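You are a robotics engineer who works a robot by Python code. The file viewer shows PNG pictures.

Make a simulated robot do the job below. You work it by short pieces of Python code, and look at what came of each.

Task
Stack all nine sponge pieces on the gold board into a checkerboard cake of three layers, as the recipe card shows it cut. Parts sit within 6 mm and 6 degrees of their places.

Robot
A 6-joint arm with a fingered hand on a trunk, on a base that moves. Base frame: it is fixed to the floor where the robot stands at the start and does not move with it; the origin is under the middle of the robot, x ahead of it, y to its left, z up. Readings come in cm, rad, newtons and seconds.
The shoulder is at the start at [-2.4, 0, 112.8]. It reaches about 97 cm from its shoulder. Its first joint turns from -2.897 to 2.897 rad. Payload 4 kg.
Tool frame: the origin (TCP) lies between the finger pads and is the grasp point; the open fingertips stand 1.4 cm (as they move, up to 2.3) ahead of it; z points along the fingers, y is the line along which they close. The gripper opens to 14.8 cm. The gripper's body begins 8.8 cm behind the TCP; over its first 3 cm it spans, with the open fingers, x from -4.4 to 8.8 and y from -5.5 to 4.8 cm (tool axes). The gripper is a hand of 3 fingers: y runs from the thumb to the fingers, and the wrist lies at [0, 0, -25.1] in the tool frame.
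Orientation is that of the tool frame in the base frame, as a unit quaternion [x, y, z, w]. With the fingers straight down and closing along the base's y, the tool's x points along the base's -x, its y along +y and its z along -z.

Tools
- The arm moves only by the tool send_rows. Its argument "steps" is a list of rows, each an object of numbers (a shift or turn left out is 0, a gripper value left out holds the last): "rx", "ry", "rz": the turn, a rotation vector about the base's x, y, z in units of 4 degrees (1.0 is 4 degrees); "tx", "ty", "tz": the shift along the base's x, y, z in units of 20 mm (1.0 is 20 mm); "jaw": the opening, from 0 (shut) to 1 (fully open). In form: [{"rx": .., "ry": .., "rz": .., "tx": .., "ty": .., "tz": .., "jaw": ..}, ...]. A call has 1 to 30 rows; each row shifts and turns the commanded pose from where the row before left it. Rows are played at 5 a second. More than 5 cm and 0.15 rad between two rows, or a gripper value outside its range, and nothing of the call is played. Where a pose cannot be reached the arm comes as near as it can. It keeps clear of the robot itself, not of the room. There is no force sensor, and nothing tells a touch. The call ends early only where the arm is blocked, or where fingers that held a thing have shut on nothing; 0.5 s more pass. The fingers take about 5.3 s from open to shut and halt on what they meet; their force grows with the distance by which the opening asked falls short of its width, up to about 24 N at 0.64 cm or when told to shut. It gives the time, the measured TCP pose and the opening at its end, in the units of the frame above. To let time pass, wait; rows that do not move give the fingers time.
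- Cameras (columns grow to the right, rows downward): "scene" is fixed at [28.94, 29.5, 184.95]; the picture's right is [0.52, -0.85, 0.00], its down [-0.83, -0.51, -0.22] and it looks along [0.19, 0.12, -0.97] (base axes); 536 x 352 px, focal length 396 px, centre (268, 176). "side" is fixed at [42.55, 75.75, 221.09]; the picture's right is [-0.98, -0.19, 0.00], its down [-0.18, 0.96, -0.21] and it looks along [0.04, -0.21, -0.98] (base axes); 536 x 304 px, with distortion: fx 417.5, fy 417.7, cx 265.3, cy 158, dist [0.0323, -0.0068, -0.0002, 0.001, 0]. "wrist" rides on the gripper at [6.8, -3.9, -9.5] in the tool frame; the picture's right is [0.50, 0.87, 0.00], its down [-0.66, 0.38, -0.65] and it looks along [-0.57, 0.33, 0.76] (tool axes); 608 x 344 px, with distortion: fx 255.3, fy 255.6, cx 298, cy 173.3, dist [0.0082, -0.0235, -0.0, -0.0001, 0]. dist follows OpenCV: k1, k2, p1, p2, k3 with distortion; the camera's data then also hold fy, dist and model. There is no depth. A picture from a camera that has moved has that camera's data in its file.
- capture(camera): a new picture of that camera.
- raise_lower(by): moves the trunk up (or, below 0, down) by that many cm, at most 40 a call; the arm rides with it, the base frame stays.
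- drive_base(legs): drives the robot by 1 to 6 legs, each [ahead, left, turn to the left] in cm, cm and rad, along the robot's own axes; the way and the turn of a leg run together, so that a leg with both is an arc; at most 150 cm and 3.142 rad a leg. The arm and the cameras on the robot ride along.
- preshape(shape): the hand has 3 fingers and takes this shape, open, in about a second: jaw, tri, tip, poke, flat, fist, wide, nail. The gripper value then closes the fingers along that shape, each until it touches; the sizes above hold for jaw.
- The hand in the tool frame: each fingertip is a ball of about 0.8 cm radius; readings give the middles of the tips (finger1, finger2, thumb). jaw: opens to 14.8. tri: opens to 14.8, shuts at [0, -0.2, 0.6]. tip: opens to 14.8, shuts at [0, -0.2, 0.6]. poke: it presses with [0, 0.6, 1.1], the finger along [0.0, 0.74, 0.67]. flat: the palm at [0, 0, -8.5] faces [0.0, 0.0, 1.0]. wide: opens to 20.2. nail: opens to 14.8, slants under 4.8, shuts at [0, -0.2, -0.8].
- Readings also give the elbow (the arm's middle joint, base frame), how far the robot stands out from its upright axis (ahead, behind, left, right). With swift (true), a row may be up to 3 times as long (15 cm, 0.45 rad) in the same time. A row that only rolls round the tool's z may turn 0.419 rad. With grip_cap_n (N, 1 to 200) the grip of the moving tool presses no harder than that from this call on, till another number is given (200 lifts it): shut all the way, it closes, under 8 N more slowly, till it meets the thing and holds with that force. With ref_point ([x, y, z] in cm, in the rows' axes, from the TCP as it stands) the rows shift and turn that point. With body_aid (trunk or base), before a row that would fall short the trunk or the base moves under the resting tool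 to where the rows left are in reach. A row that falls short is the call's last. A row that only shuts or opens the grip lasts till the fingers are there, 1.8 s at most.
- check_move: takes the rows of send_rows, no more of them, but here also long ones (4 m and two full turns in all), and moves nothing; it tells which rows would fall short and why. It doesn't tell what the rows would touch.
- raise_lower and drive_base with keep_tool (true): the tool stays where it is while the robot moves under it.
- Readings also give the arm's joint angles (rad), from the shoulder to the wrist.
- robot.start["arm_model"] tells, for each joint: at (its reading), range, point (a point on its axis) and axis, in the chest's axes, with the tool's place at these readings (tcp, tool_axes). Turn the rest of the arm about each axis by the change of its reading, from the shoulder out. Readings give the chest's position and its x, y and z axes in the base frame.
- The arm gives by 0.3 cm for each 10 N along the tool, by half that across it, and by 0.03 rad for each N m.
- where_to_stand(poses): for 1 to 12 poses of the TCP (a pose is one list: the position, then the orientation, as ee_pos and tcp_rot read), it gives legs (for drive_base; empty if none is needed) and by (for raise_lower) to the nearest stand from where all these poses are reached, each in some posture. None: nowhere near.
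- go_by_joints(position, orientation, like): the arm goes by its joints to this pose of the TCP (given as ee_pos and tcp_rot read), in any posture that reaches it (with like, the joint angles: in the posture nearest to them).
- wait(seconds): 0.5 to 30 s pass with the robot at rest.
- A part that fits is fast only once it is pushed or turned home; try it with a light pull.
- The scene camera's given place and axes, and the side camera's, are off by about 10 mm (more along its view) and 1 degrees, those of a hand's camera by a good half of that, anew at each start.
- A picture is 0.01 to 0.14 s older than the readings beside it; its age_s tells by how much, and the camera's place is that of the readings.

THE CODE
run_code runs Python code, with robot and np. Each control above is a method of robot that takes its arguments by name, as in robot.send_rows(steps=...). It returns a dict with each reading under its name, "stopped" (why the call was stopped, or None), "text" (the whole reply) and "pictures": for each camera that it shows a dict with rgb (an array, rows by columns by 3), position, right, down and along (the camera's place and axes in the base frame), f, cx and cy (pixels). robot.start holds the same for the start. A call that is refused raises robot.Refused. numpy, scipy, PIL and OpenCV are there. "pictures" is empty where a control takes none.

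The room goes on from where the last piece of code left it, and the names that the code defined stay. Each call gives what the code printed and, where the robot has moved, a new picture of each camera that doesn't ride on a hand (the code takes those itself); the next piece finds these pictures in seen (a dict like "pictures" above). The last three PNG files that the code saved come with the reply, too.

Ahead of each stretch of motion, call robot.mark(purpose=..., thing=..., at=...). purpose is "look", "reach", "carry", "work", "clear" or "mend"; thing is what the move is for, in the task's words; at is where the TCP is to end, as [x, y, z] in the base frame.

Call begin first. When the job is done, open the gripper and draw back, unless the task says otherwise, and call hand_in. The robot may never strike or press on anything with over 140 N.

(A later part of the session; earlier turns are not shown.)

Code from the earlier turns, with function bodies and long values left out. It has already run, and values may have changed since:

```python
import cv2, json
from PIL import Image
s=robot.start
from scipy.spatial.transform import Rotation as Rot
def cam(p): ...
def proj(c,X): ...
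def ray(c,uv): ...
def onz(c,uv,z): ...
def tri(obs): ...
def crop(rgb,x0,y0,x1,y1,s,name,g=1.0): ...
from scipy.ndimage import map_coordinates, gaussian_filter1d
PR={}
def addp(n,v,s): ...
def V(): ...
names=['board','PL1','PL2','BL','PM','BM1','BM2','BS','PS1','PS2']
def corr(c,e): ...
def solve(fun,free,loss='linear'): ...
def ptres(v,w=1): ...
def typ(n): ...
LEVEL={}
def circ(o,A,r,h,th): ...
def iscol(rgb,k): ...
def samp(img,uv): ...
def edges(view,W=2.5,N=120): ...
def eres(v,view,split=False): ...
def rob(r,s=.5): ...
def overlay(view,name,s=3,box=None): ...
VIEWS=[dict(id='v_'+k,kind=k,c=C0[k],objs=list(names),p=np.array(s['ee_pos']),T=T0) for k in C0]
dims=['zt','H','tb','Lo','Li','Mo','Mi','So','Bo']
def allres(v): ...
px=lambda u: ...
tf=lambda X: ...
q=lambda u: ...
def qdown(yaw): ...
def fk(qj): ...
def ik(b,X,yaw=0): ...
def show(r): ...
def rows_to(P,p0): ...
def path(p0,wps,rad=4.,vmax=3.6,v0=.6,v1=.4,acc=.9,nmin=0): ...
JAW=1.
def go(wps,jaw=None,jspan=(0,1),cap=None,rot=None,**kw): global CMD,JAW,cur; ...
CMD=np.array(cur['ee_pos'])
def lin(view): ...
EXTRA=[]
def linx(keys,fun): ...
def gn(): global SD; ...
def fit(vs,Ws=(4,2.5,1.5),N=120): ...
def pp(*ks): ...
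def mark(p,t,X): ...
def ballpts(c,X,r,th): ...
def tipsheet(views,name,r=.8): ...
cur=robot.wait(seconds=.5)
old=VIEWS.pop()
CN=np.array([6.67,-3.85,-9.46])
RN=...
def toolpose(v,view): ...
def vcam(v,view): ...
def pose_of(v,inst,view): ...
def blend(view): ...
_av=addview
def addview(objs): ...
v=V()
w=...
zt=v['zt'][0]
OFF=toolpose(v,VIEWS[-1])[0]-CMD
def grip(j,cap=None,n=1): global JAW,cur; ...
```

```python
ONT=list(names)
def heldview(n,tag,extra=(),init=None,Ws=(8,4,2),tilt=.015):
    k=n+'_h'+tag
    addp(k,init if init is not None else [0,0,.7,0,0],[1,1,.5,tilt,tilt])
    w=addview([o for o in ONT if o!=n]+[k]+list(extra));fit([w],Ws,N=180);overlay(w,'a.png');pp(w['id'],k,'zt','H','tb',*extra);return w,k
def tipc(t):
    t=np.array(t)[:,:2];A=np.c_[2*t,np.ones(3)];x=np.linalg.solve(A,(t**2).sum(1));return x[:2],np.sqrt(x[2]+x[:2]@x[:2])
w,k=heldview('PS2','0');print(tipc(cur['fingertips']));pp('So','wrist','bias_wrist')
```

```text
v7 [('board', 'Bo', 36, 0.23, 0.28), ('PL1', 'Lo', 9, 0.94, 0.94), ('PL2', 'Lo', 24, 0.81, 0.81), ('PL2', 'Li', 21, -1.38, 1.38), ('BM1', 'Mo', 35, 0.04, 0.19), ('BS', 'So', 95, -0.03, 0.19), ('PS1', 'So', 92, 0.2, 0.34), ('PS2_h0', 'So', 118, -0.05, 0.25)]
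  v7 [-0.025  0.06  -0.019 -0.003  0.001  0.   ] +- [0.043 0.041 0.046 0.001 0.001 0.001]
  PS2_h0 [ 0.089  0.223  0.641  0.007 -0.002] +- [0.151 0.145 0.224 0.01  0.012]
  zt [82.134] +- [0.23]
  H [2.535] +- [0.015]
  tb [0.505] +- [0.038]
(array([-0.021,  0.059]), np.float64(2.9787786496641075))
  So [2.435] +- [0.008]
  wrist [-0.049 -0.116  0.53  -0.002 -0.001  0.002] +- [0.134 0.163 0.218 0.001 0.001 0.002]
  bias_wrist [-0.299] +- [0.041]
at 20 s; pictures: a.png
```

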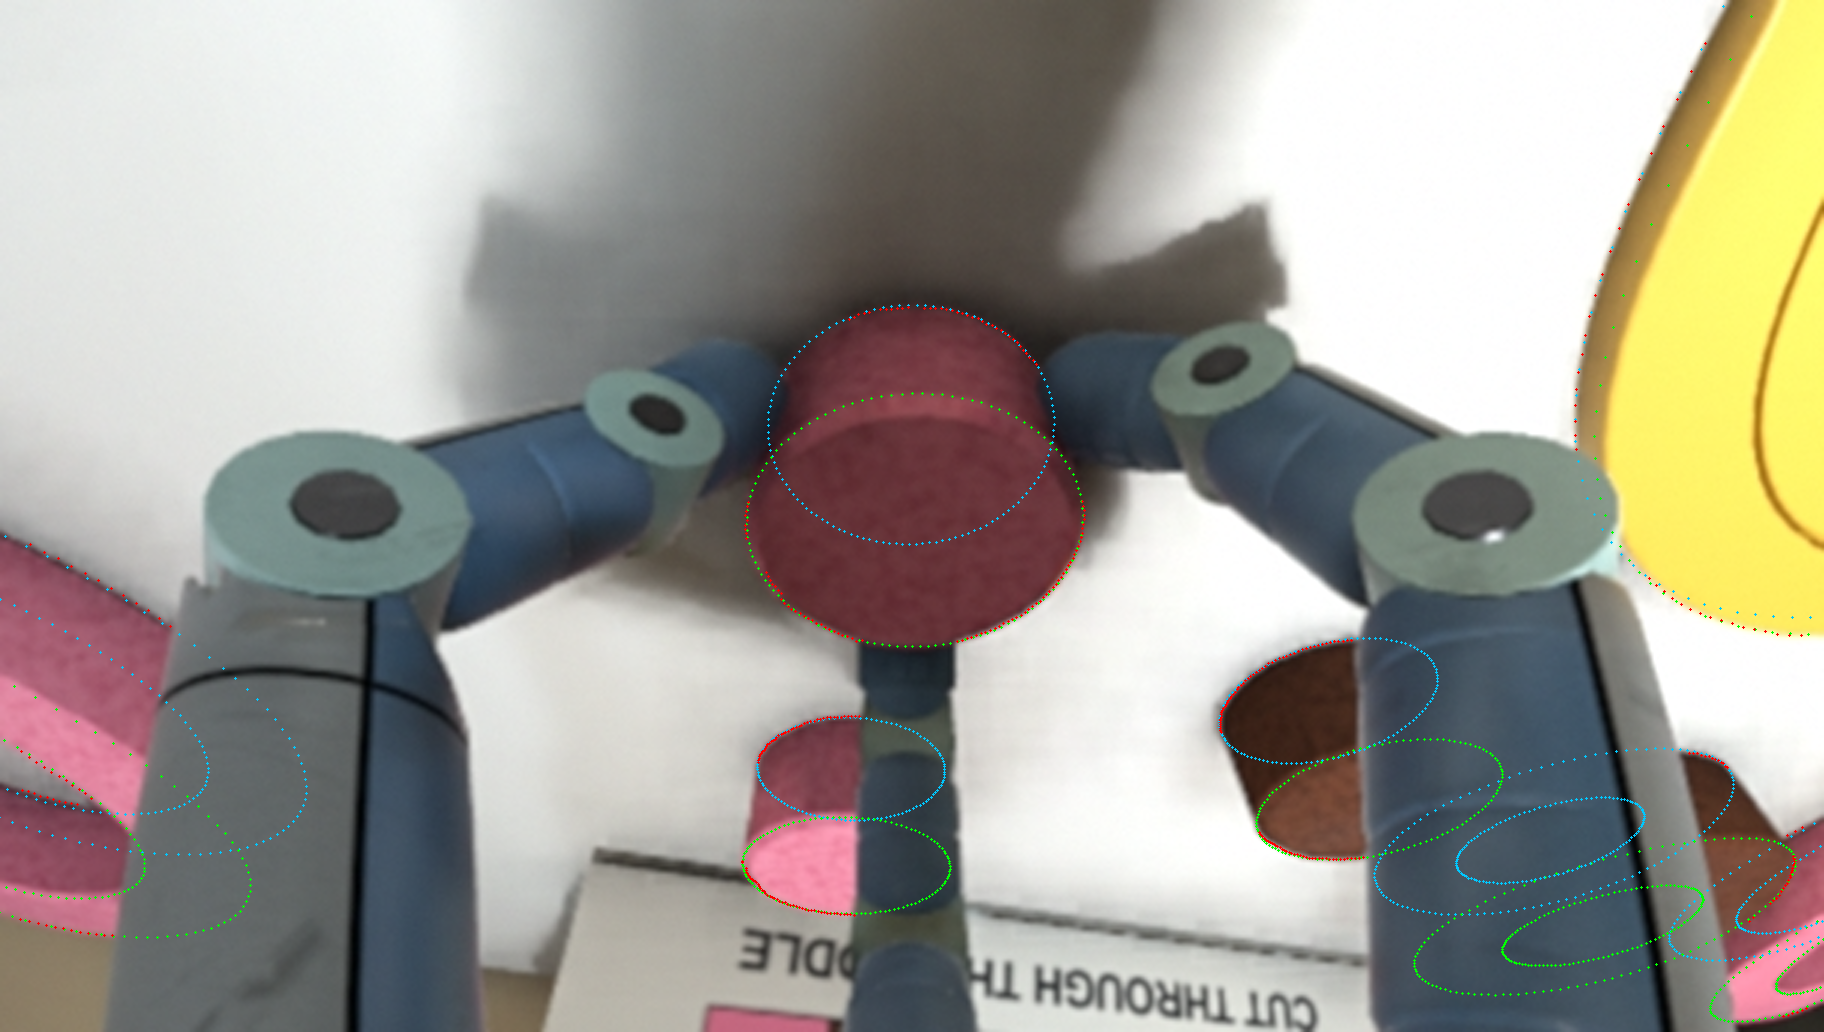

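```python
addp('bt',.2,.2);addp('bb',.15,.2)
for c_ in 'PBG': addp('cb'+c_,0,.3)
def corners(v,inst,rk,sg,top,H):
    r=v[rk][0];b=0*top if inst.startswith('board') else np.where(top>0,v['bt'][0],v['bb'][0])
    return (r-sg*b,top*H),(r+0*b,np.where(top>0,H-b,b))
def edges(view,W=2.5,N=120):
    v=V();c=vcam(v,view);img=view['c']['rgb'].astype(float);h,w=img.shape[:2];E=[]
    th=np.arange(N)*2*np.pi/N
    solids=[(i,)+pose_of(v,i,view) for i in view['objs'] if not i.startswith('board')]
    def hidden(X,me):
        hid=np.zeros(len(X),bool)
        for i,o,A,H in solids:
            if i==me: continue
            ro,ri=typ(i);ro=v[ro][0];ri=v[ri][0] if ri else -1
            a=(X-o)@A;b=(c['C']-o)@A
            for hh in np.linspace(.02,H,14):
                t=(hh-a[:,2])/(b[2]-a[:,2]);q=a+(b-a)*t[:,None];rr=np.hypot(q[:,0],q[:,1])
                hid|=(t>0)&(t<1)&(rr<ro+.1)&(rr>ri-.1)
        return hid
    for inst in view['objs']:
        o,A,H=pose_of(v,inst,view);col='G' if inst.startswith('board') else inst[0]
        cl=A.T@(c['C']-o)
        for rk,sg in zip(typ(inst),(1,-1)):
          if rk is None: continue
          for crease in ((0,1) if col!='G' and view['kind']=='wrist' and np.linalg.norm(cl)<26 else (0,)):
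            r=v[rk][0];rad=sg*(np.cos(th)*cl[0]+np.sin(th)*cl[1]-r);facing=rad>0
            top=np.ones(N) if crease else (~facing).astype(float)
            (r1,h1),(r2,h2)=corners(v,inst,rk,sg,top,H);st=(abs(rad)<cl[2]-top*H)&(not crease)
            rr=np.where(st,r2,r1);hh=np.where(st,h2,h1)
            X=circ(o,A,rr,hh,th); ok=((X-c['C'])@c['R'][2])>.55*np.linalg.norm(X-c['C'],axis=1)
            if crease: ok&=rad>1.5
            elif sg<0:
                loc=np.c_[rr*np.cos(th),rr*np.sin(th),hh]; t=((1-top)*H-loc[:,2])/(cl[2]-loc[:,2])
                q=loc+(cl-loc)*t[:,None]; ok&=np.hypot(q[:,0],q[:,1])<r
            u=proj(c,X);tg=proj(c,circ(o,A,rr,hh,th+1e-3))-u;tg/=np.linalg.norm(tg,axis=1)[:,None]
            n=sg*np.c_[-tg[:,1],tg[:,0]]
            ok&=(u[:,0]>5)&(u[:,0]<w-6)&(u[:,1]>5)&(u[:,1]<h-6)
            if not ok.any(): continue
            ok&=~hidden(X,inst)
            ts=np.arange(-W-4,W+4.01,.25);pr=samp(img,u[:,None]+n[:,None]*ts[None,:,None])
            g=np.linalg.norm(gaussian_filter1d(pr,2.5,axis=1,order=1)*np.array([.7,1,.5]),axis=2)*4
            UV=[];TP=[]
            for i in np.where(ok)[0]:
                j=16+np.argmax(g[i,16:-16])
                if j==16 or j==len(ts)-17 or g[i,j]<(4 if crease else 6): continue
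                a,b,cc=g[i,j-1:j+2];t=ts[j]+.25*.5*(a-cc)/(a-2*b+cc)
                ci,co=pr[i,j-10],pr[i,j+12]
                if not iscol(ci,col) or bool(iscol(co,col))!=bool(crease): continue
                if view['kind']=='wrist' and (co[2]>co[0]*1.15 or co[1]>co[0]*1.1): continue
                UV.append(u[i]+n[i]*t);TP.append(top[i])
            if len(UV)>7: E.append(dict(inst=inst,rk=rk,sg=sg,uv=np.array(UV),top=np.array(TP),crease=crease,col=col))
    for e in E:
        d=ray(c,e['uv'])@c['R'].T;e['n']=d/d[:,2:]
    view['E']=E
def eres(v,view,split=False):
    c=vcam(v,view);o_=[]
    for e in view['E']:
        o,A,H=pose_of(v,e['inst'],view);d=e['n']@c['R']@A;cl=A.T@(c['C']-o);rs=[]
        for r,hh in corners(v,e['inst'],e['rk'],e['sg'],e['top'],H)[:1 if e['crease'] or e['col']=='G' else 2]:
            q=cl+d*((hh-cl[2])/d[:,2])[:,None];th=np.arctan2(q[:,1],q[:,0])
            u=proj(c,circ(o,A,r,hh,th));tg=proj(c,circ(o,A,r,hh,th+1e-3))-u;tg/=np.linalg.norm(tg,axis=1)[:,None]
            rs.append(e['sg']*((e['uv']-u)*np.c_[-tg[:,1],tg[:,0]]).sum(1))
        o_.append(np.min(rs,0)-(0 if e['crease'] else v['bias_'+view['kind']][0]+v['cb'+e['col']][0]))
    return o_ if split else np.concatenate(o_)
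def lin(view):
    v=V();keys=[view['kind'],'bias_'+view['kind'],'zt','H','tb','bt','bb','cbP','cbB','cbG']+([view['id']] if view['id'] in PR else [])
    for e in view['E']:
        for k in (e['inst'],e['rk']):
            if k not in keys: keys.append(k)
    r0s=eres(v,view,True);r0=np.concatenate(r0s);off=np.r_[0,np.cumsum([len(x) for x in r0s])];J=[]
    for k in keys:
        sub=[i for i,e in enumerate(view['E']) if k in(e['inst'],e['rk'])] or list(range(len(view['E'])))
        vw=dict(view,E=[view['E'][i] for i in sub])
        for j in range(len(v[k])):
            v2=dict(v);v2[k]=v[k].copy();v2[k][j]+=1e-5;col=np.zeros(len(r0))
            for i,x in zip(sub,eres(v2,vw,True)): col[off[i]:off[i+1]]=(x-r0s[i])/1e-5
            J.append(col)
    J=np.array(J).T;sc=max(.5,2.*np.median(abs(r0)));wt=1/(1+(r0/sc)**2)
    view['L']=(keys,np.concatenate([v[k] for k in keys]),(J.T*wt)@J,(J.T*wt)@r0)
def fit(vs,Ws=(4,2.5,1.5),N=120,quiet=False):
    for W in Ws:
        for w in vs: edges(w,W,N)
        for _ in range(3):
            for w in vs: lin(w)
            gn()
    for w in vs[-2:]:
        print(w['id'],' '.join('%s.%s%s:%d/%.2f/%.2f'%(e['inst'],e['rk'],'c'*e['crease'],len(x),np.median(x),np.median(abs(x))) for e,x in zip(w['E'],eres(V(),w,True))))
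def ontable(w,k):
    EXTRA.append(([w['id'],k,'H','zt'],lambda v:np.r_[(pose_of(v,k,w)[0][2]-v['zt'][0])/.05,v[k][3:]/.01]))
def tiplink(k,tips,sig=.1):
    c_=tipc(tips)[0];EXTRA.append(([k],lambda v:(v[k][:2]-c_)/sig))
ontable(w,k);tiplink(k,cur['fingertips'])
fit(VIEWS,(3,2));dims+=['bt','bb'];pp(*dims,'wrist','bias_wrist','cbP','cbB','cbG',k,'board');overlay(w,'a.png')
crop(w['c']['rgb'],230,90,470,320,6,'b.png',.7)
```

```text
v6 board.Bo:18/0.09/0.11 PL1.Lo:9/0.15/0.15 PL1.Li:12/0.16/0.17 PL2.Lo:23/0.06/0.10 PL2.Li:9/0.01/0.06 BM1.Mo:44/-0.04/0.07 BS.So:120/-0.10/0.11 BS.Soc:16/-0.11/0.25 PS1.So:81/0.05/0.17 PS1.Soc:10/0.25/0.27 PS2.So:105/0.14/0.26 PS2.Soc:33/0.10/0.23
v7 board.Bo:24/0.09/0.18 PL2.Lo:18/0.11/0.11 PL2.Li:14/0.03/0.11 BM1.Mo:21/0.14/0.14 BS.So:64/-0.02/0.09 BS.Soc:21/0.08/0.35 PS1.So:62/-0.02/0.07 PS1.Soc:27/0.09/0.24 PS2_h0.So:81/0.06/0.19 PS2_h0.Soc:30/-0.08/0.12
  zt [81.992] +- [0.225]
  H [2.842] +- [0.025]
  tb [0.679] +- [0.045]
  Lo [7.494] +- [0.014]
  Li [5.071] +- [0.012]
  Mo [4.979] +- [0.011]
  Mi [2.54] +- [0.01]
  So [2.453] +- [0.007]
  Bo [10.028] +- [0.028]
  bt [0.202] +- [0.008]
  bb [0.235] +- [0.03]
  wrist [-0.17  -0.12   0.541 -0.001 -0.001  0.002] +- [0.081 0.148 0.181 0.001 0.001 0.002]
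  bias_wrist [-0.187] +- [0.127]
  cbP [0.019] +- [0.126]
  cbB [-0.199] +- [0.127]
  cbG [-0.09] +- [0.16]
  PS2_h0 [0.009 0.122 0.62  0.008 0.006] +- [0.083 0.082 0.218 0.005 0.005]
  board [45.804 54.012] +- [0.092 0.09 ]
at 20 s; pictures: a.png, b.png
```

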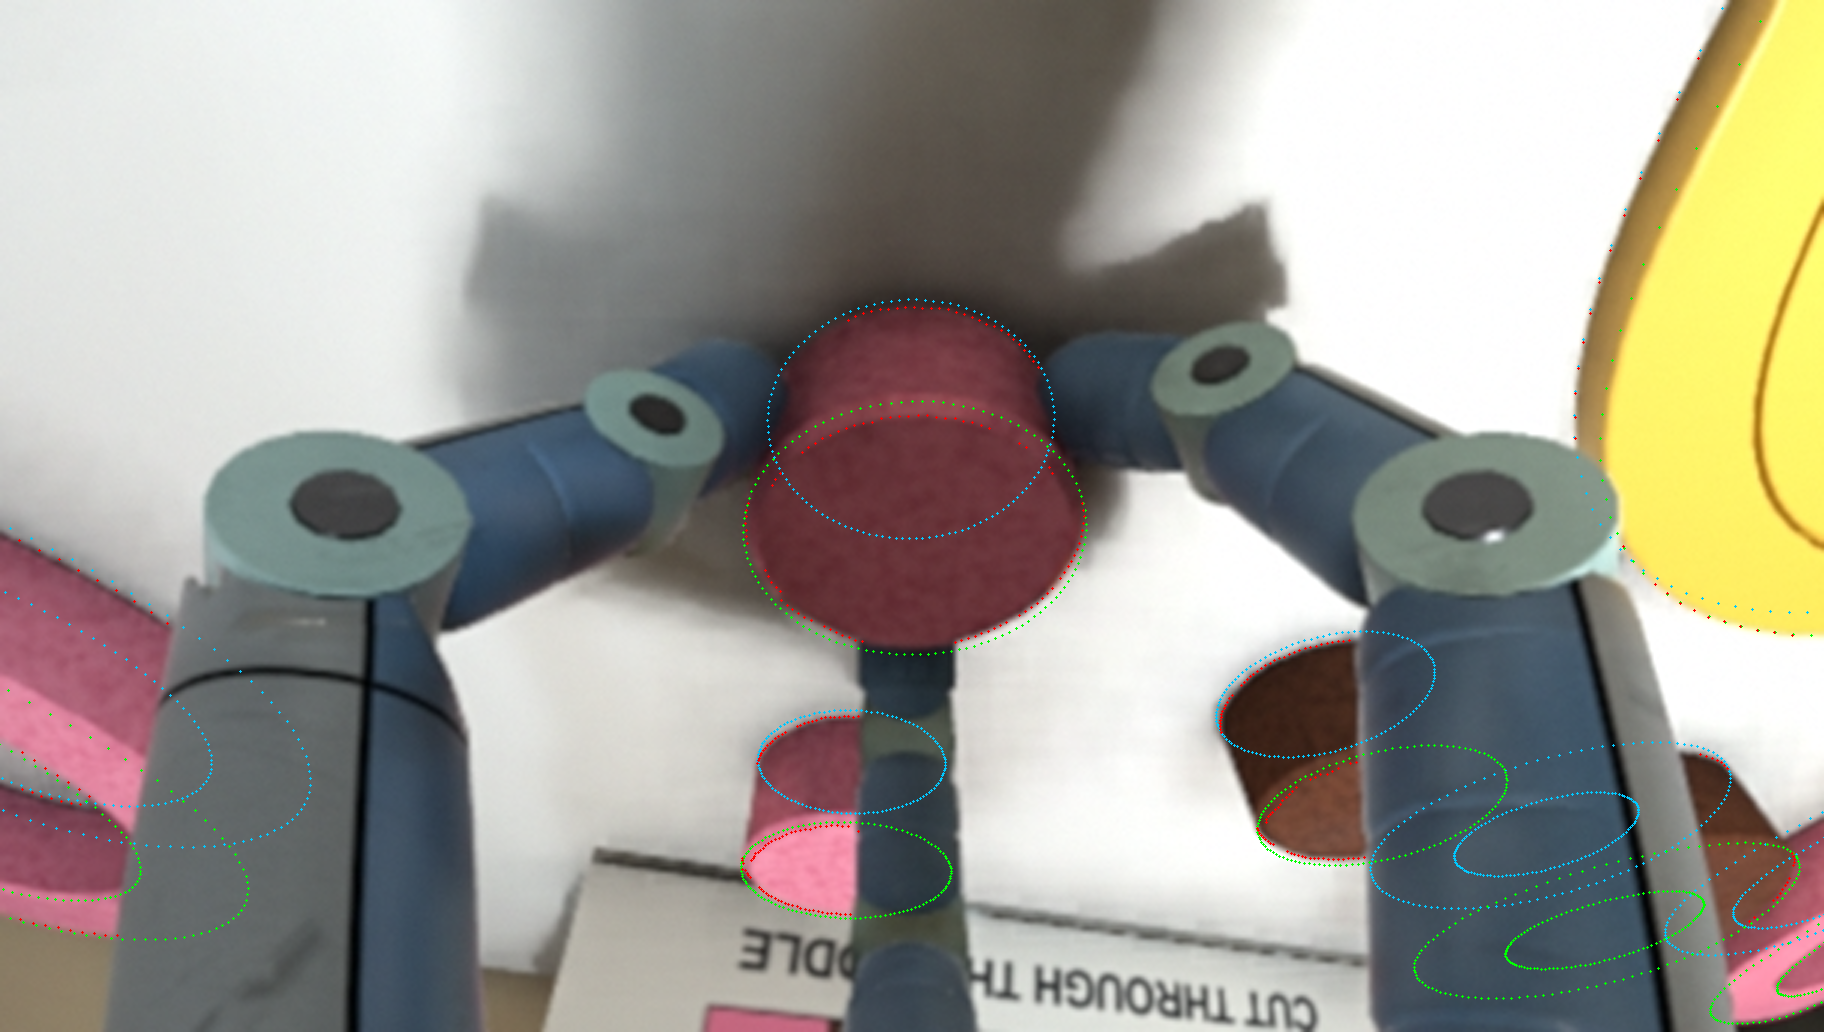

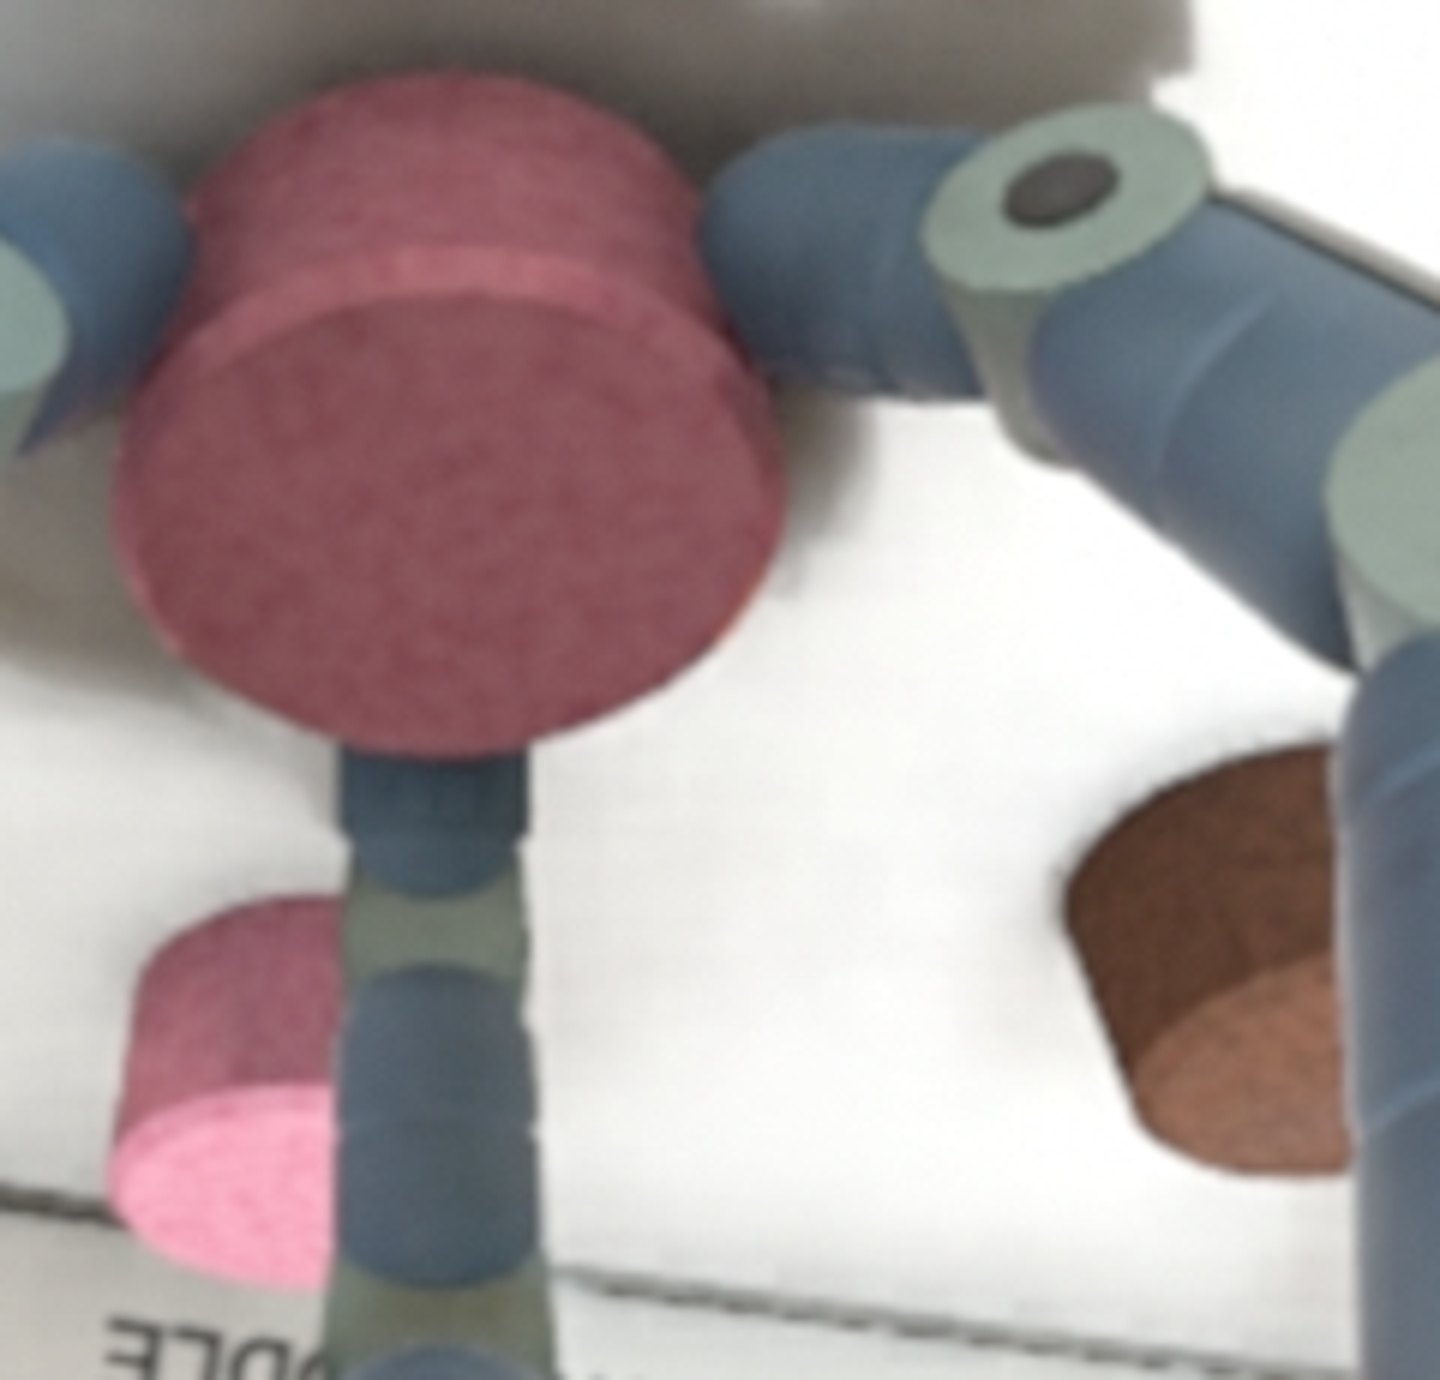

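```python
EXTRA.append((['bt','bb'],lambda v:(v['bt']-v['bb'])/.01));gn()
def offs():
    v=V();return np.array([toolpose(v,w)[0]-w['cmd'] for w in VIEWS if 'cmd' in w])
TD=np.diag([-1,1,-1.])
def tcp_for(k,xy,level):
    v=V();return np.r_[xy,v['zt'][0]+v['tb'][0]+(level+.5)*v['H'][0]]-TD@v[k][:3]
print(offs());OFF=offs().mean(0);v=V()
X=tcp_for(k,v['board'],0);mark('carry','small pink sponge disc',X);X=X-OFF
ONT.remove('PS2')
zc=CMD[2]+5.5
go([np.r_[CMD[:2],zc],np.r_[X[:2],zc],X+[0,0,.9]],rad=3)
w,k=heldview('PS2','1',init=v[k],Ws=(6,3,2));pp('board');print(offs(),tipc(cur['fingertips']))
```

```text
[[ 0.109  0.08   0.054]
 [ 0.103  0.041 -0.025]]
rows 11 cmd [45.7  53.82 85.58] ["joints allow a turn about the tool's z of: [3.84, -2.094]"]
{'stopped': None, 't': 22.6, 'ee_pos': [45.68, 54.08, 85.65], 'tcp_rot': [0.0, 1.0, 0.0, 0.001], 'grip_width': 4.47, 'fingertips': [[2.58, 1.51, 0.54], [-2.6, 1.55, 0.65], [-0.02, -2.95, 0.56]], 'joint angles': [-0.531, 0.487, 0.0, 2.168, -0.182, 0.379, -0.876], 'robot x, y, heading': [13.09, 33.18, 0.001], 'chest position': [8.0, 33.49, 113.22]}
v8 board.Bo:95/0.13/0.17 PL1.Lo:57/-0.08/0.12 PL1.Li:42/0.09/0.12 PM.Mo:52/-0.03/0.23 BM1.Mo:127/0.01/0.09 BS.So:148/-0.07/0.13 PS1.So:20/0.10/0.16 PS2_h1.So:138/0.01/0.11 PS2_h1.Soc:47/-0.01/0.16
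  v8 [-0.019 -0.054 -0.023 -0.001  0.001  0.001] +- [0.037 0.037 0.038 0.001 0.001 0.001]
  PS2_h1 [0.03  0.106 0.597 0.007 0.005] +- [0.084 0.082 0.2   0.005 0.005]
  zt [82.002] +- [0.204]
  H [2.825] +- [0.013]
  tb [0.726] +- [0.022]
  board [45.81  54.014] +- [0.089 0.087]
[[ 0.115  0.084  0.055]
 [ 0.106  0.046 -0.026]
 [-0.074  0.098  0.065]] (array([-0.022,  0.039]), np.float64(2.9887314458644836))
at 23 s; pictures: scene, side, a.png
```

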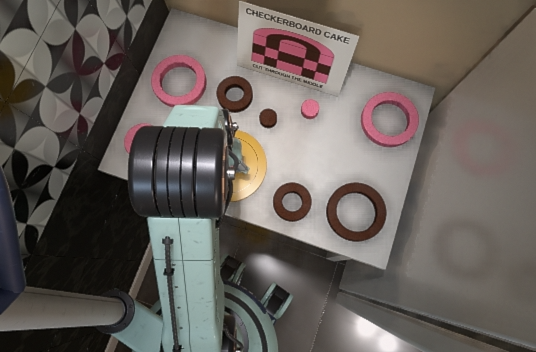

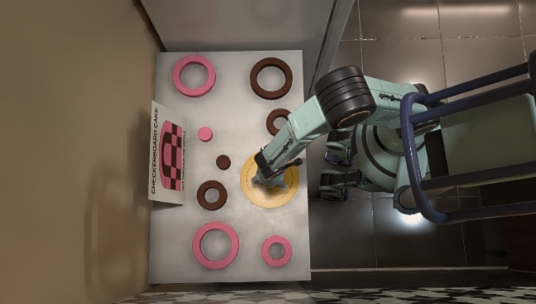

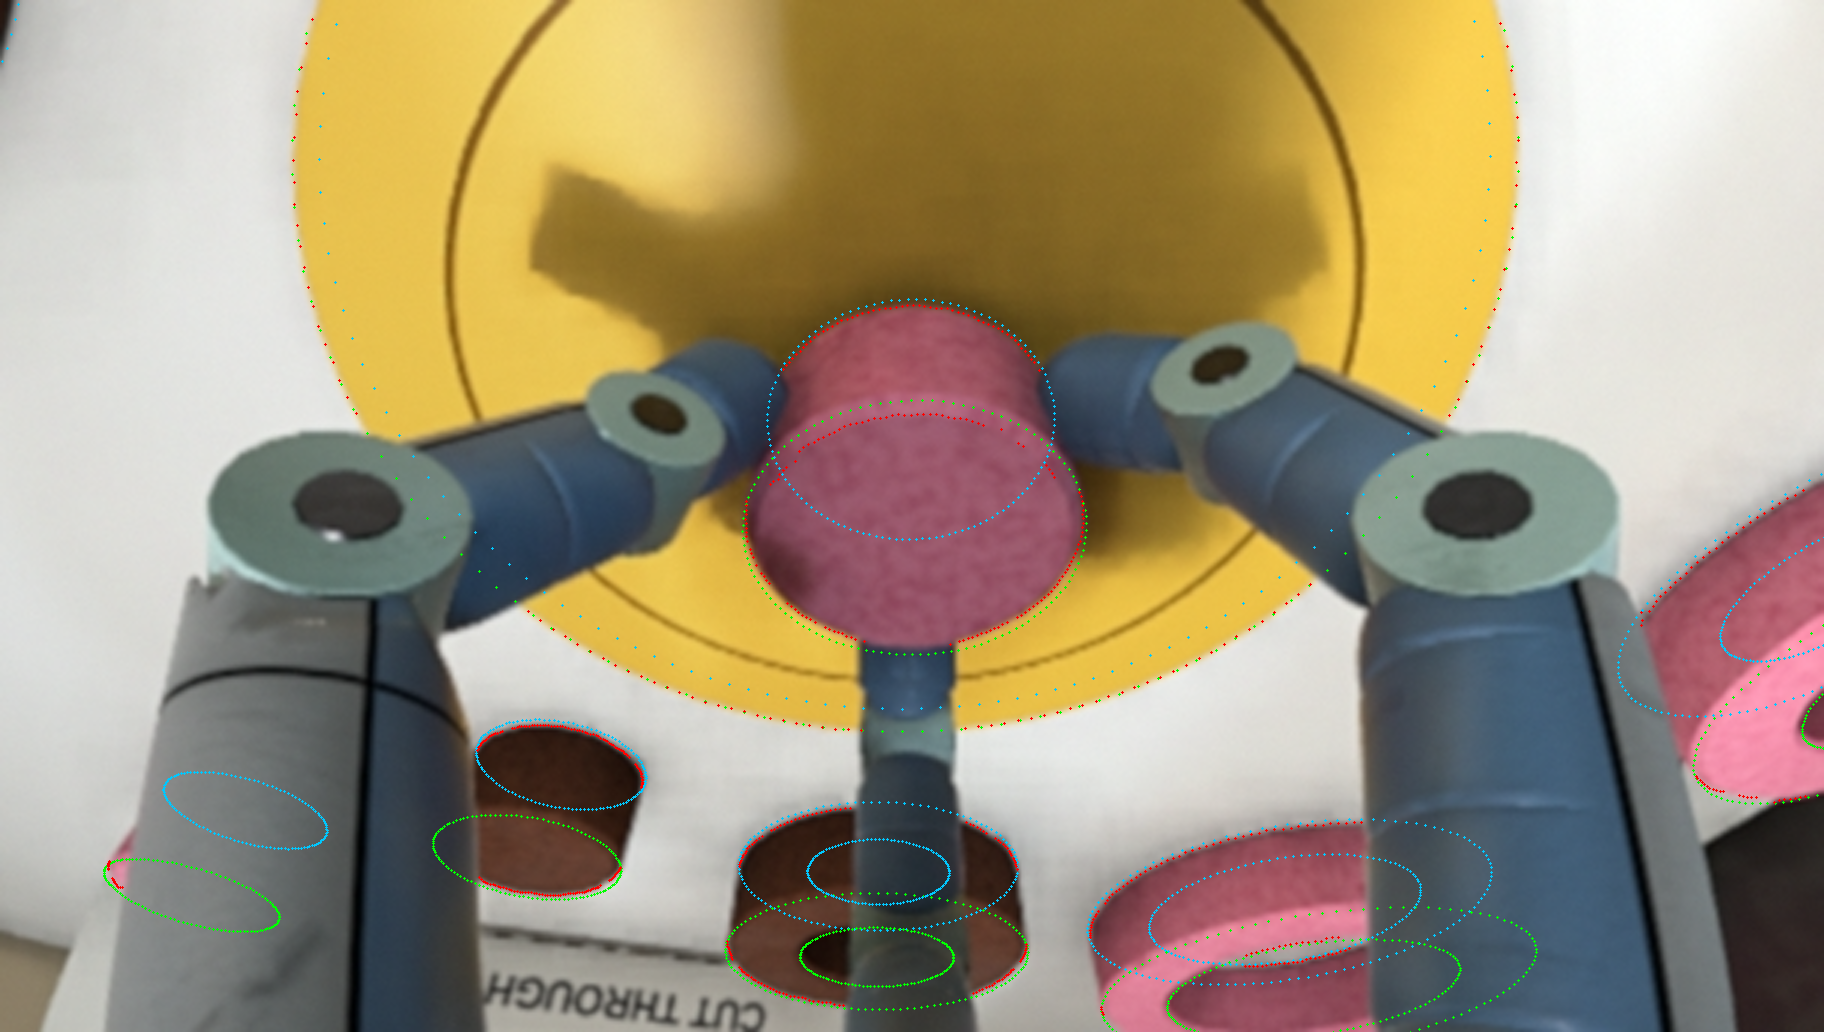

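```python
def delta(w,k,xy,level):
    v=V();o,A,H=pose_of(v,k,w);d=np.r_[xy,v['zt'][0]+v['tb'][0]+level*H]-o
    print('delta',d,'tilt deg',np.degrees(A[:2,2]));return d
d=delta(w,k,V()['board'],0)
go([CMD+d],vmax=.4,v0=.3,v1=.2)
mark('clear','small pink sponge disc',CMD+[0,0,5])
grip(.46)
PLACED=[]
def placedview(n,level,xy,Ws=(6,3,2),others=()):
    k=n+'_p%d'%len(VIEWS);addp(k,xy,1);LEVEL[k]=level
    w=addview(ONT+[k]+list(others));fit([w],Ws,N=180);overlay(w,'a.png');pp(k,*others,'board','zt','tb','H');return w,k
w,S0=placedview('PS2',0,V()['board']);print(offs())
```

```text
delta [ 0.217 -0.005 -0.909] tilt deg [0.195 0.331]
rows 3 cmd [45.92 53.82 84.67] ["joints allow a turn about the tool's z of: [3.84, -2.094]"]
{'stopped': None, 't': 23.3, 'ee_pos': [45.97, 53.96, 84.78], 'tcp_rot': [-0.001, 1.0, 0.0, 0.001], 'grip_width': 4.46, 'fingertips': [[2.58, 1.51, 0.54], [-2.6, 1.55, 0.65], [-0.02, -2.95, 0.56]], 'joint angles': [-0.527, 0.511, 0.0, 2.161, -0.187, 0.363, -0.873], 'robot x, y, heading': [13.09, 33.18, 0.001], 'chest position': [8.0, 33.49, 113.22]}
{'stopped': None, 't': 24.5, 'ee_pos': [45.93, 54.02, 84.63], 'tcp_rot': [0.0, 1.0, 0.0, 0.001], 'grip_width': 6.83, 'fingertips': [[3.56, 2.16, 0.58], [-3.54, 2.09, 0.53], [0.0, -4.18, 0.59]], 'joint angles': [-0.527, 0.513, 0.0, 2.162, -0.188, 0.358, -0.871], 'robot x, y, heading': [13.09, 33.18, 0.001], 'chest position': [8.01, 33.49, 113.22]}
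["joints allow a turn about the tool's z of: [3.84, -2.094]"]
v9 board.Bo:100/0.00/0.12 PL1.Lo:57/-0.04/0.13 PM.Mo:18/0.08/0.11 BM1.Mo:100/-0.03/0.08 BS.So:173/-0.10/0.12 BS.Soc:37/0.15/0.25 PS2_p9.So:158/0.10/0.21 PS2_p9.Soc:46/-0.01/0.16
  PS2_p9 [45.787 54.048] +- [0.088 0.086]
  board [45.824 54.025] +- [0.088 0.086]
  zt [81.987] +- [0.203]
  tb [0.764] +- [0.016]
  H [2.837] +- [0.01]
[[ 0.127  0.092  0.057]
 [ 0.113  0.052 -0.03 ]
 [-0.051  0.123  0.06 ]
 [-0.099  0.12  -0.009]]
at 25 s; pictures: scene, side, a.png
```

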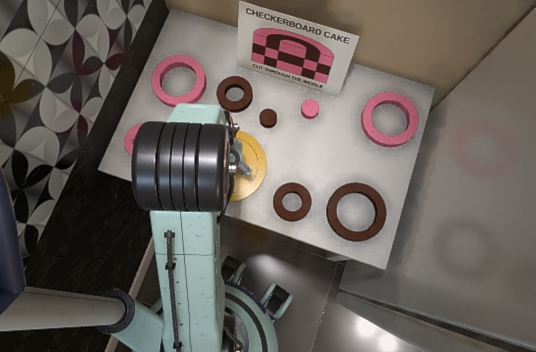

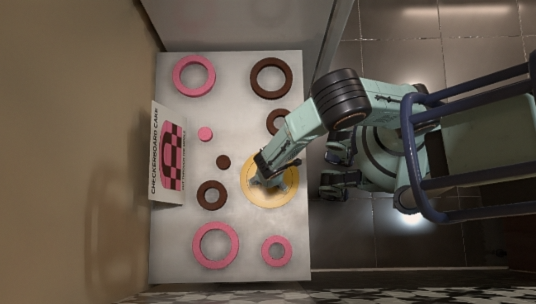

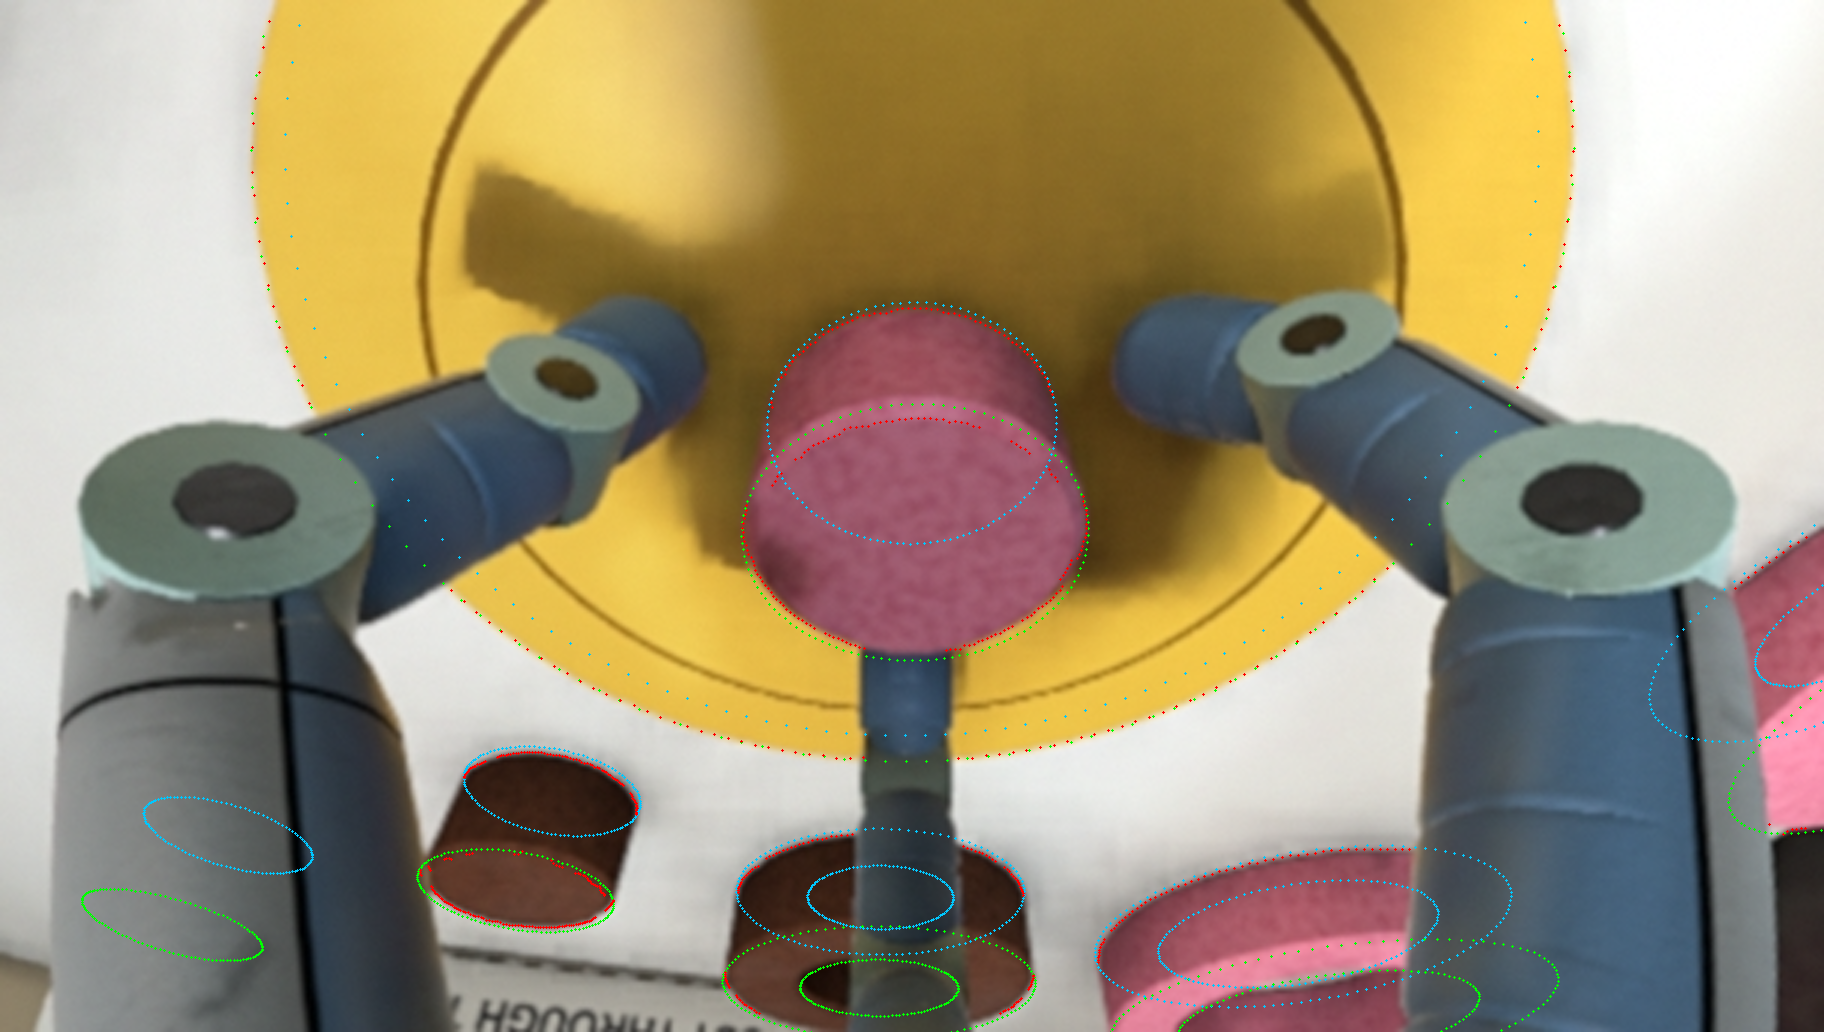

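```python
def pick(n,thing,jaw,up=5.8,nmin=16,js=(0,.6),off=None,zg=2.0):
    v=V();X=np.r_[v[n],v['zt'][0]+zg];mark('reach',thing,X);X=X-(offs()[-4:].mean(0) if off is None else off);zc=CMD[2]+up
    go([np.r_[CMD[:2],zc],np.r_[X[:2],zc],X],jaw=jaw,jspan=js,rad=3,nmin=nmin)
    grip(0,8)
    w,k=heldview(n,'0',init=[0,0,zg-1.4,0,0]);print(tipc(cur['fingertips']),offs()[-1]);return w,k
w,k=pick('BM2','brown middle sponge ring',.84,off=np.array([-.05,.08,0]))
```

```text
rows 16 cmd [45.81 34.47 83.99] ["joints allow a turn about the tool's z of: [4.538, -1.396]"]
{'stopped': None, 't': 28.2, 'ee_pos': [46.17, 34.54, 84.08], 'tcp_rot': [0.0, 1.0, 0.0, 0.001], 'grip_width': 12.3, 'fingertips': [[6.06, 3.49, 0.56], [-6.12, 3.56, 0.6], [-0.04, -7.01, 0.66]], 'joint angles': [-0.028, 0.452, 0.0, 2.332, -0.016, 0.227, -1.529], 'robot x, y, heading': [13.09, 33.18, 0.001], 'chest position': [8.01, 33.48, 113.22]}
{'stopped': None, 't': 30.1, 'ee_pos': [46.16, 34.55, 84.08], 'tcp_rot': [0.0, 1.0, 0.0, 0.001], 'grip_width': 9.41, 'fingertips': [[4.64, 2.58, 0.64], [-4.57, 2.58, 0.62], [-0.06, -5.79, 0.6]], 'joint angles': [-0.028, 0.452, 0.0, 2.332, -0.016, 0.227, -1.527], 'robot x, y, heading': [13.09, 33.18, 0.001], 'chest position': [8.01, 33.49, 113.22]}
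["joints allow a turn about the tool's z of: [4.538, -1.396]"]
v10 board.Bo:73/-0.07/0.12 BL.Lo:17/-0.13/0.15 BL.Loc:10/0.23/0.27 BM1.Mo:70/0.02/0.10 BS.So:86/-0.02/0.08 PS1.So:79/-0.02/0.07 BM2_h0.Mo:153/-0.02/0.10 BM2_h0.Moc:12/-0.10/0.19 BM2_h0.Mi:27/-0.36/0.41
  v10 [-0.032 -0.031  0.007  0.    -0.    -0.   ] +- [0.035 0.035 0.037 0.001 0.001 0.001]
  BM2_h0 [-0.012 -0.231  0.655  0.003  0.   ] +- [0.083 0.082 0.186 0.003 0.003]
  zt [82.006] +- [0.189]
  H [2.834] +- [0.009]
  tb [0.761] +- [0.014]
(array([ 0.035, -0.339]), np.float64(5.452076235746664)) [ 0.252 -0.001  0.082]
at 30 s; pictures: scene, side, a.png
```

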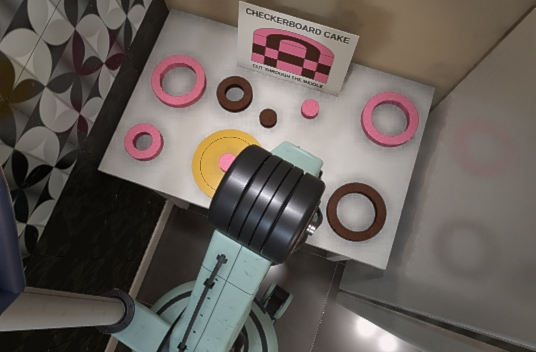

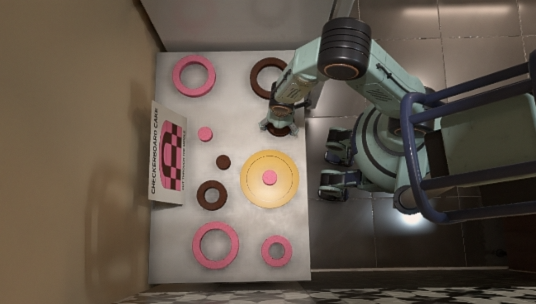

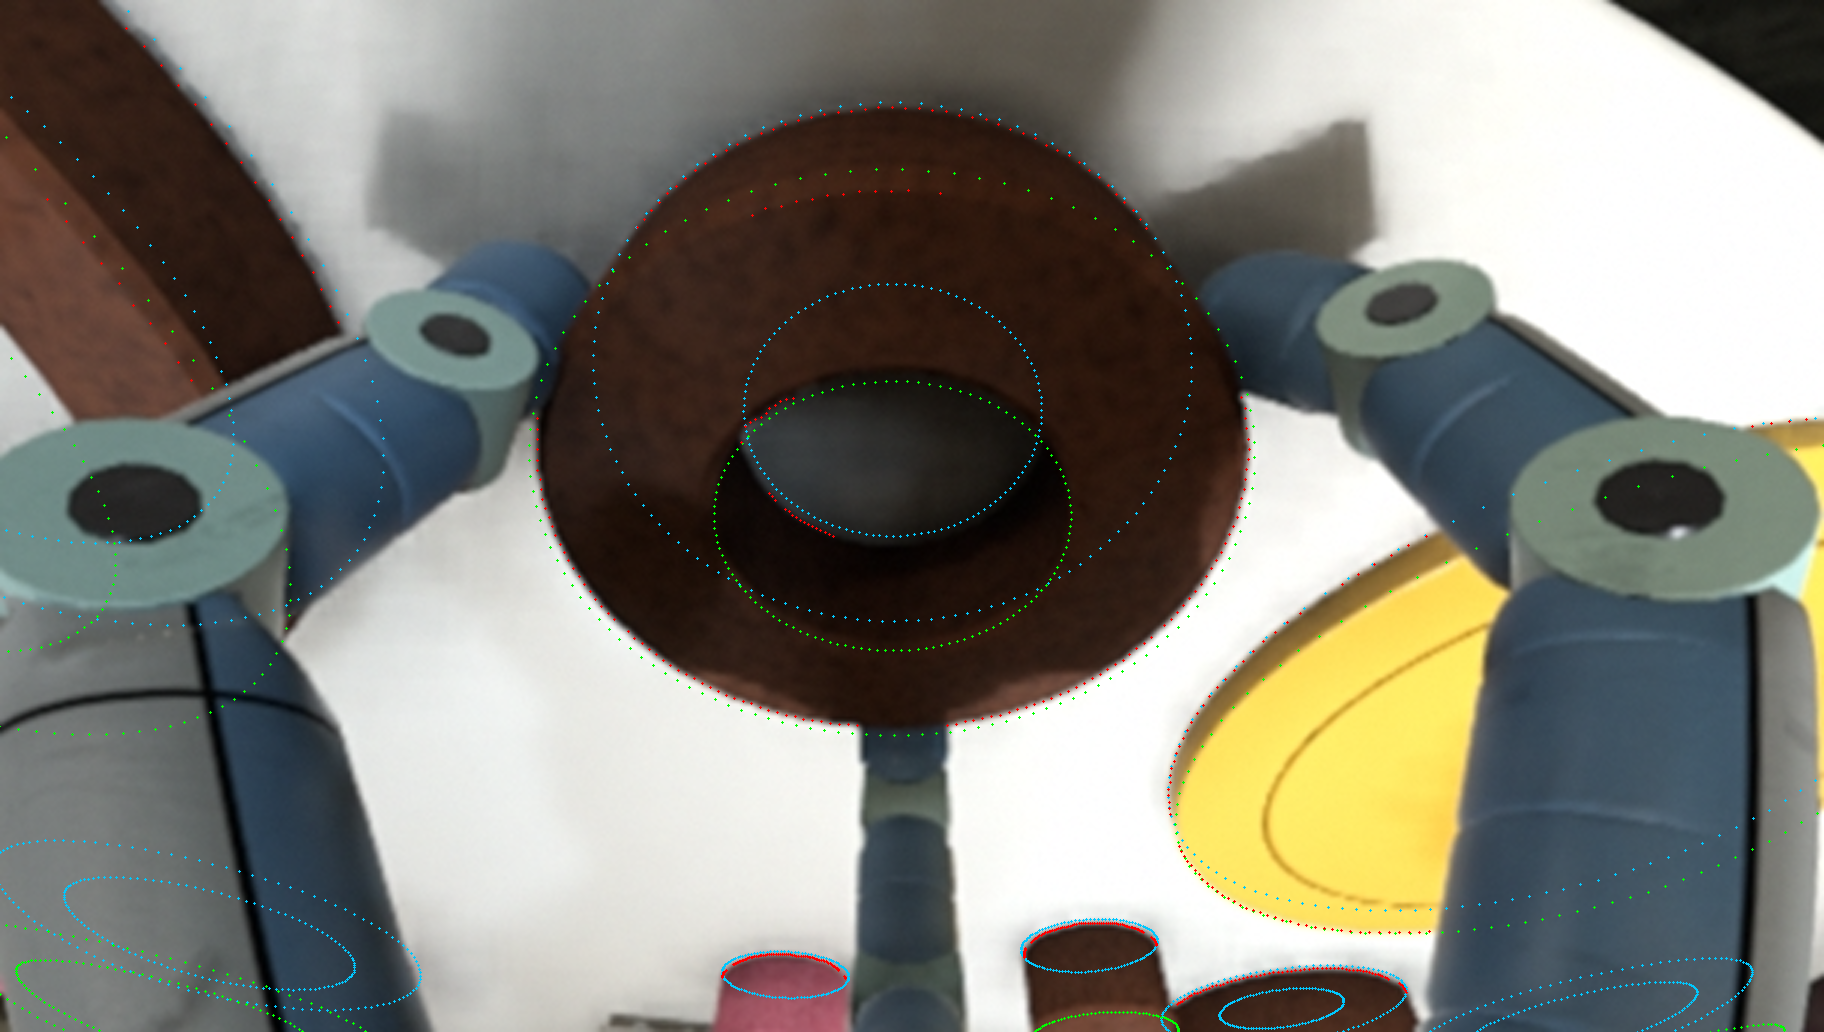

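```python
def carry(n,thing,k,w0,xy,level,hover,others,off,clear=2.6):
    ontable(w0,k);tiplink(k,cur['fingertips'],.15);gn();v=V()
    X=tcp_for(k,v[xy],level);mark('carry',thing,X);X=X-off;ONT.remove(n)
    zc=max(CMD[2]+5.5,X[2]+hover+clear)
    go([np.r_[CMD[:2],zc],np.r_[X[:2],zc],X+[0,0,hover]],rad=3,vmax=3.2,acc=.6,v1=.25)
    w,k=heldview(n,'1',extra=others,init=v[k],Ws=(6,3,2));print(offs()[-1],tipc(cur['fingertips']));pp('board');return w,k
w,k=carry('BM2','brown middle sponge ring',k,w,S0,0,3.5,[S0],np.array([-.05,.1,.03]))
d=delta(w,k,V()[S0],0)
```

```text
rows 13 cmd [45.83 54.18 88.31] ["joints allow a turn about the tool's z of: [3.84, -2.094]"]
{'stopped': None, 't': 33.2, 'ee_pos': [45.94, 54.15, 88.28], 'tcp_rot': [-0.001, 1.0, 0.0, 0.001], 'grip_width': 9.38, 'fingertips': [[4.64, 2.58, 0.64], [-4.57, 2.58, 0.62], [-0.06, -5.79, 0.6]], 'joint angles': [-0.538, 0.428, 0.0, 2.159, -0.155, 0.449, -0.897], 'robot x, y, heading': [13.09, 33.18, 0.001], 'chest position': [8.01, 33.5, 113.22]}
v11 board.Bo:36/-0.03/0.11 PL1.Lo:151/-0.04/0.14 PL1.Li:83/0.21/0.22 PM.Mo:12/0.14/0.15 BM1.Mo:125/0.02/0.10 BS.So:180/-0.07/0.09 BM2_h1.Mo:104/0.04/0.14 BM2_h1.Mi:16/-0.13/0.24 PS2_p9.So:28/0.20/0.24
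  v11 [ 0.057 -0.072 -0.022  0.     0.001 -0.   ] +- [0.033 0.031 0.03  0.001 0.001 0.001]
  BM2_h1 [ 0.041 -0.286  0.652 -0.002 -0.01 ] +- [0.073 0.072 0.174 0.004 0.004]
  zt [82.019] +- [0.177]
  H [2.835] +- [0.009]
  tb [0.763] +- [0.014]
  PS2_p9 [45.8   54.028] +- [0.077 0.076]
[ 0.063  0.031 -0.047] (array([ 0.035, -0.339]), np.float64(5.452076235746664))
  board [45.832 54.005] +- [0.077 0.075]
delta [-0.065  0.095 -3.411] tilt deg [-0.637 -0.151]
at 33 s; pictures: scene, side, a.png
```

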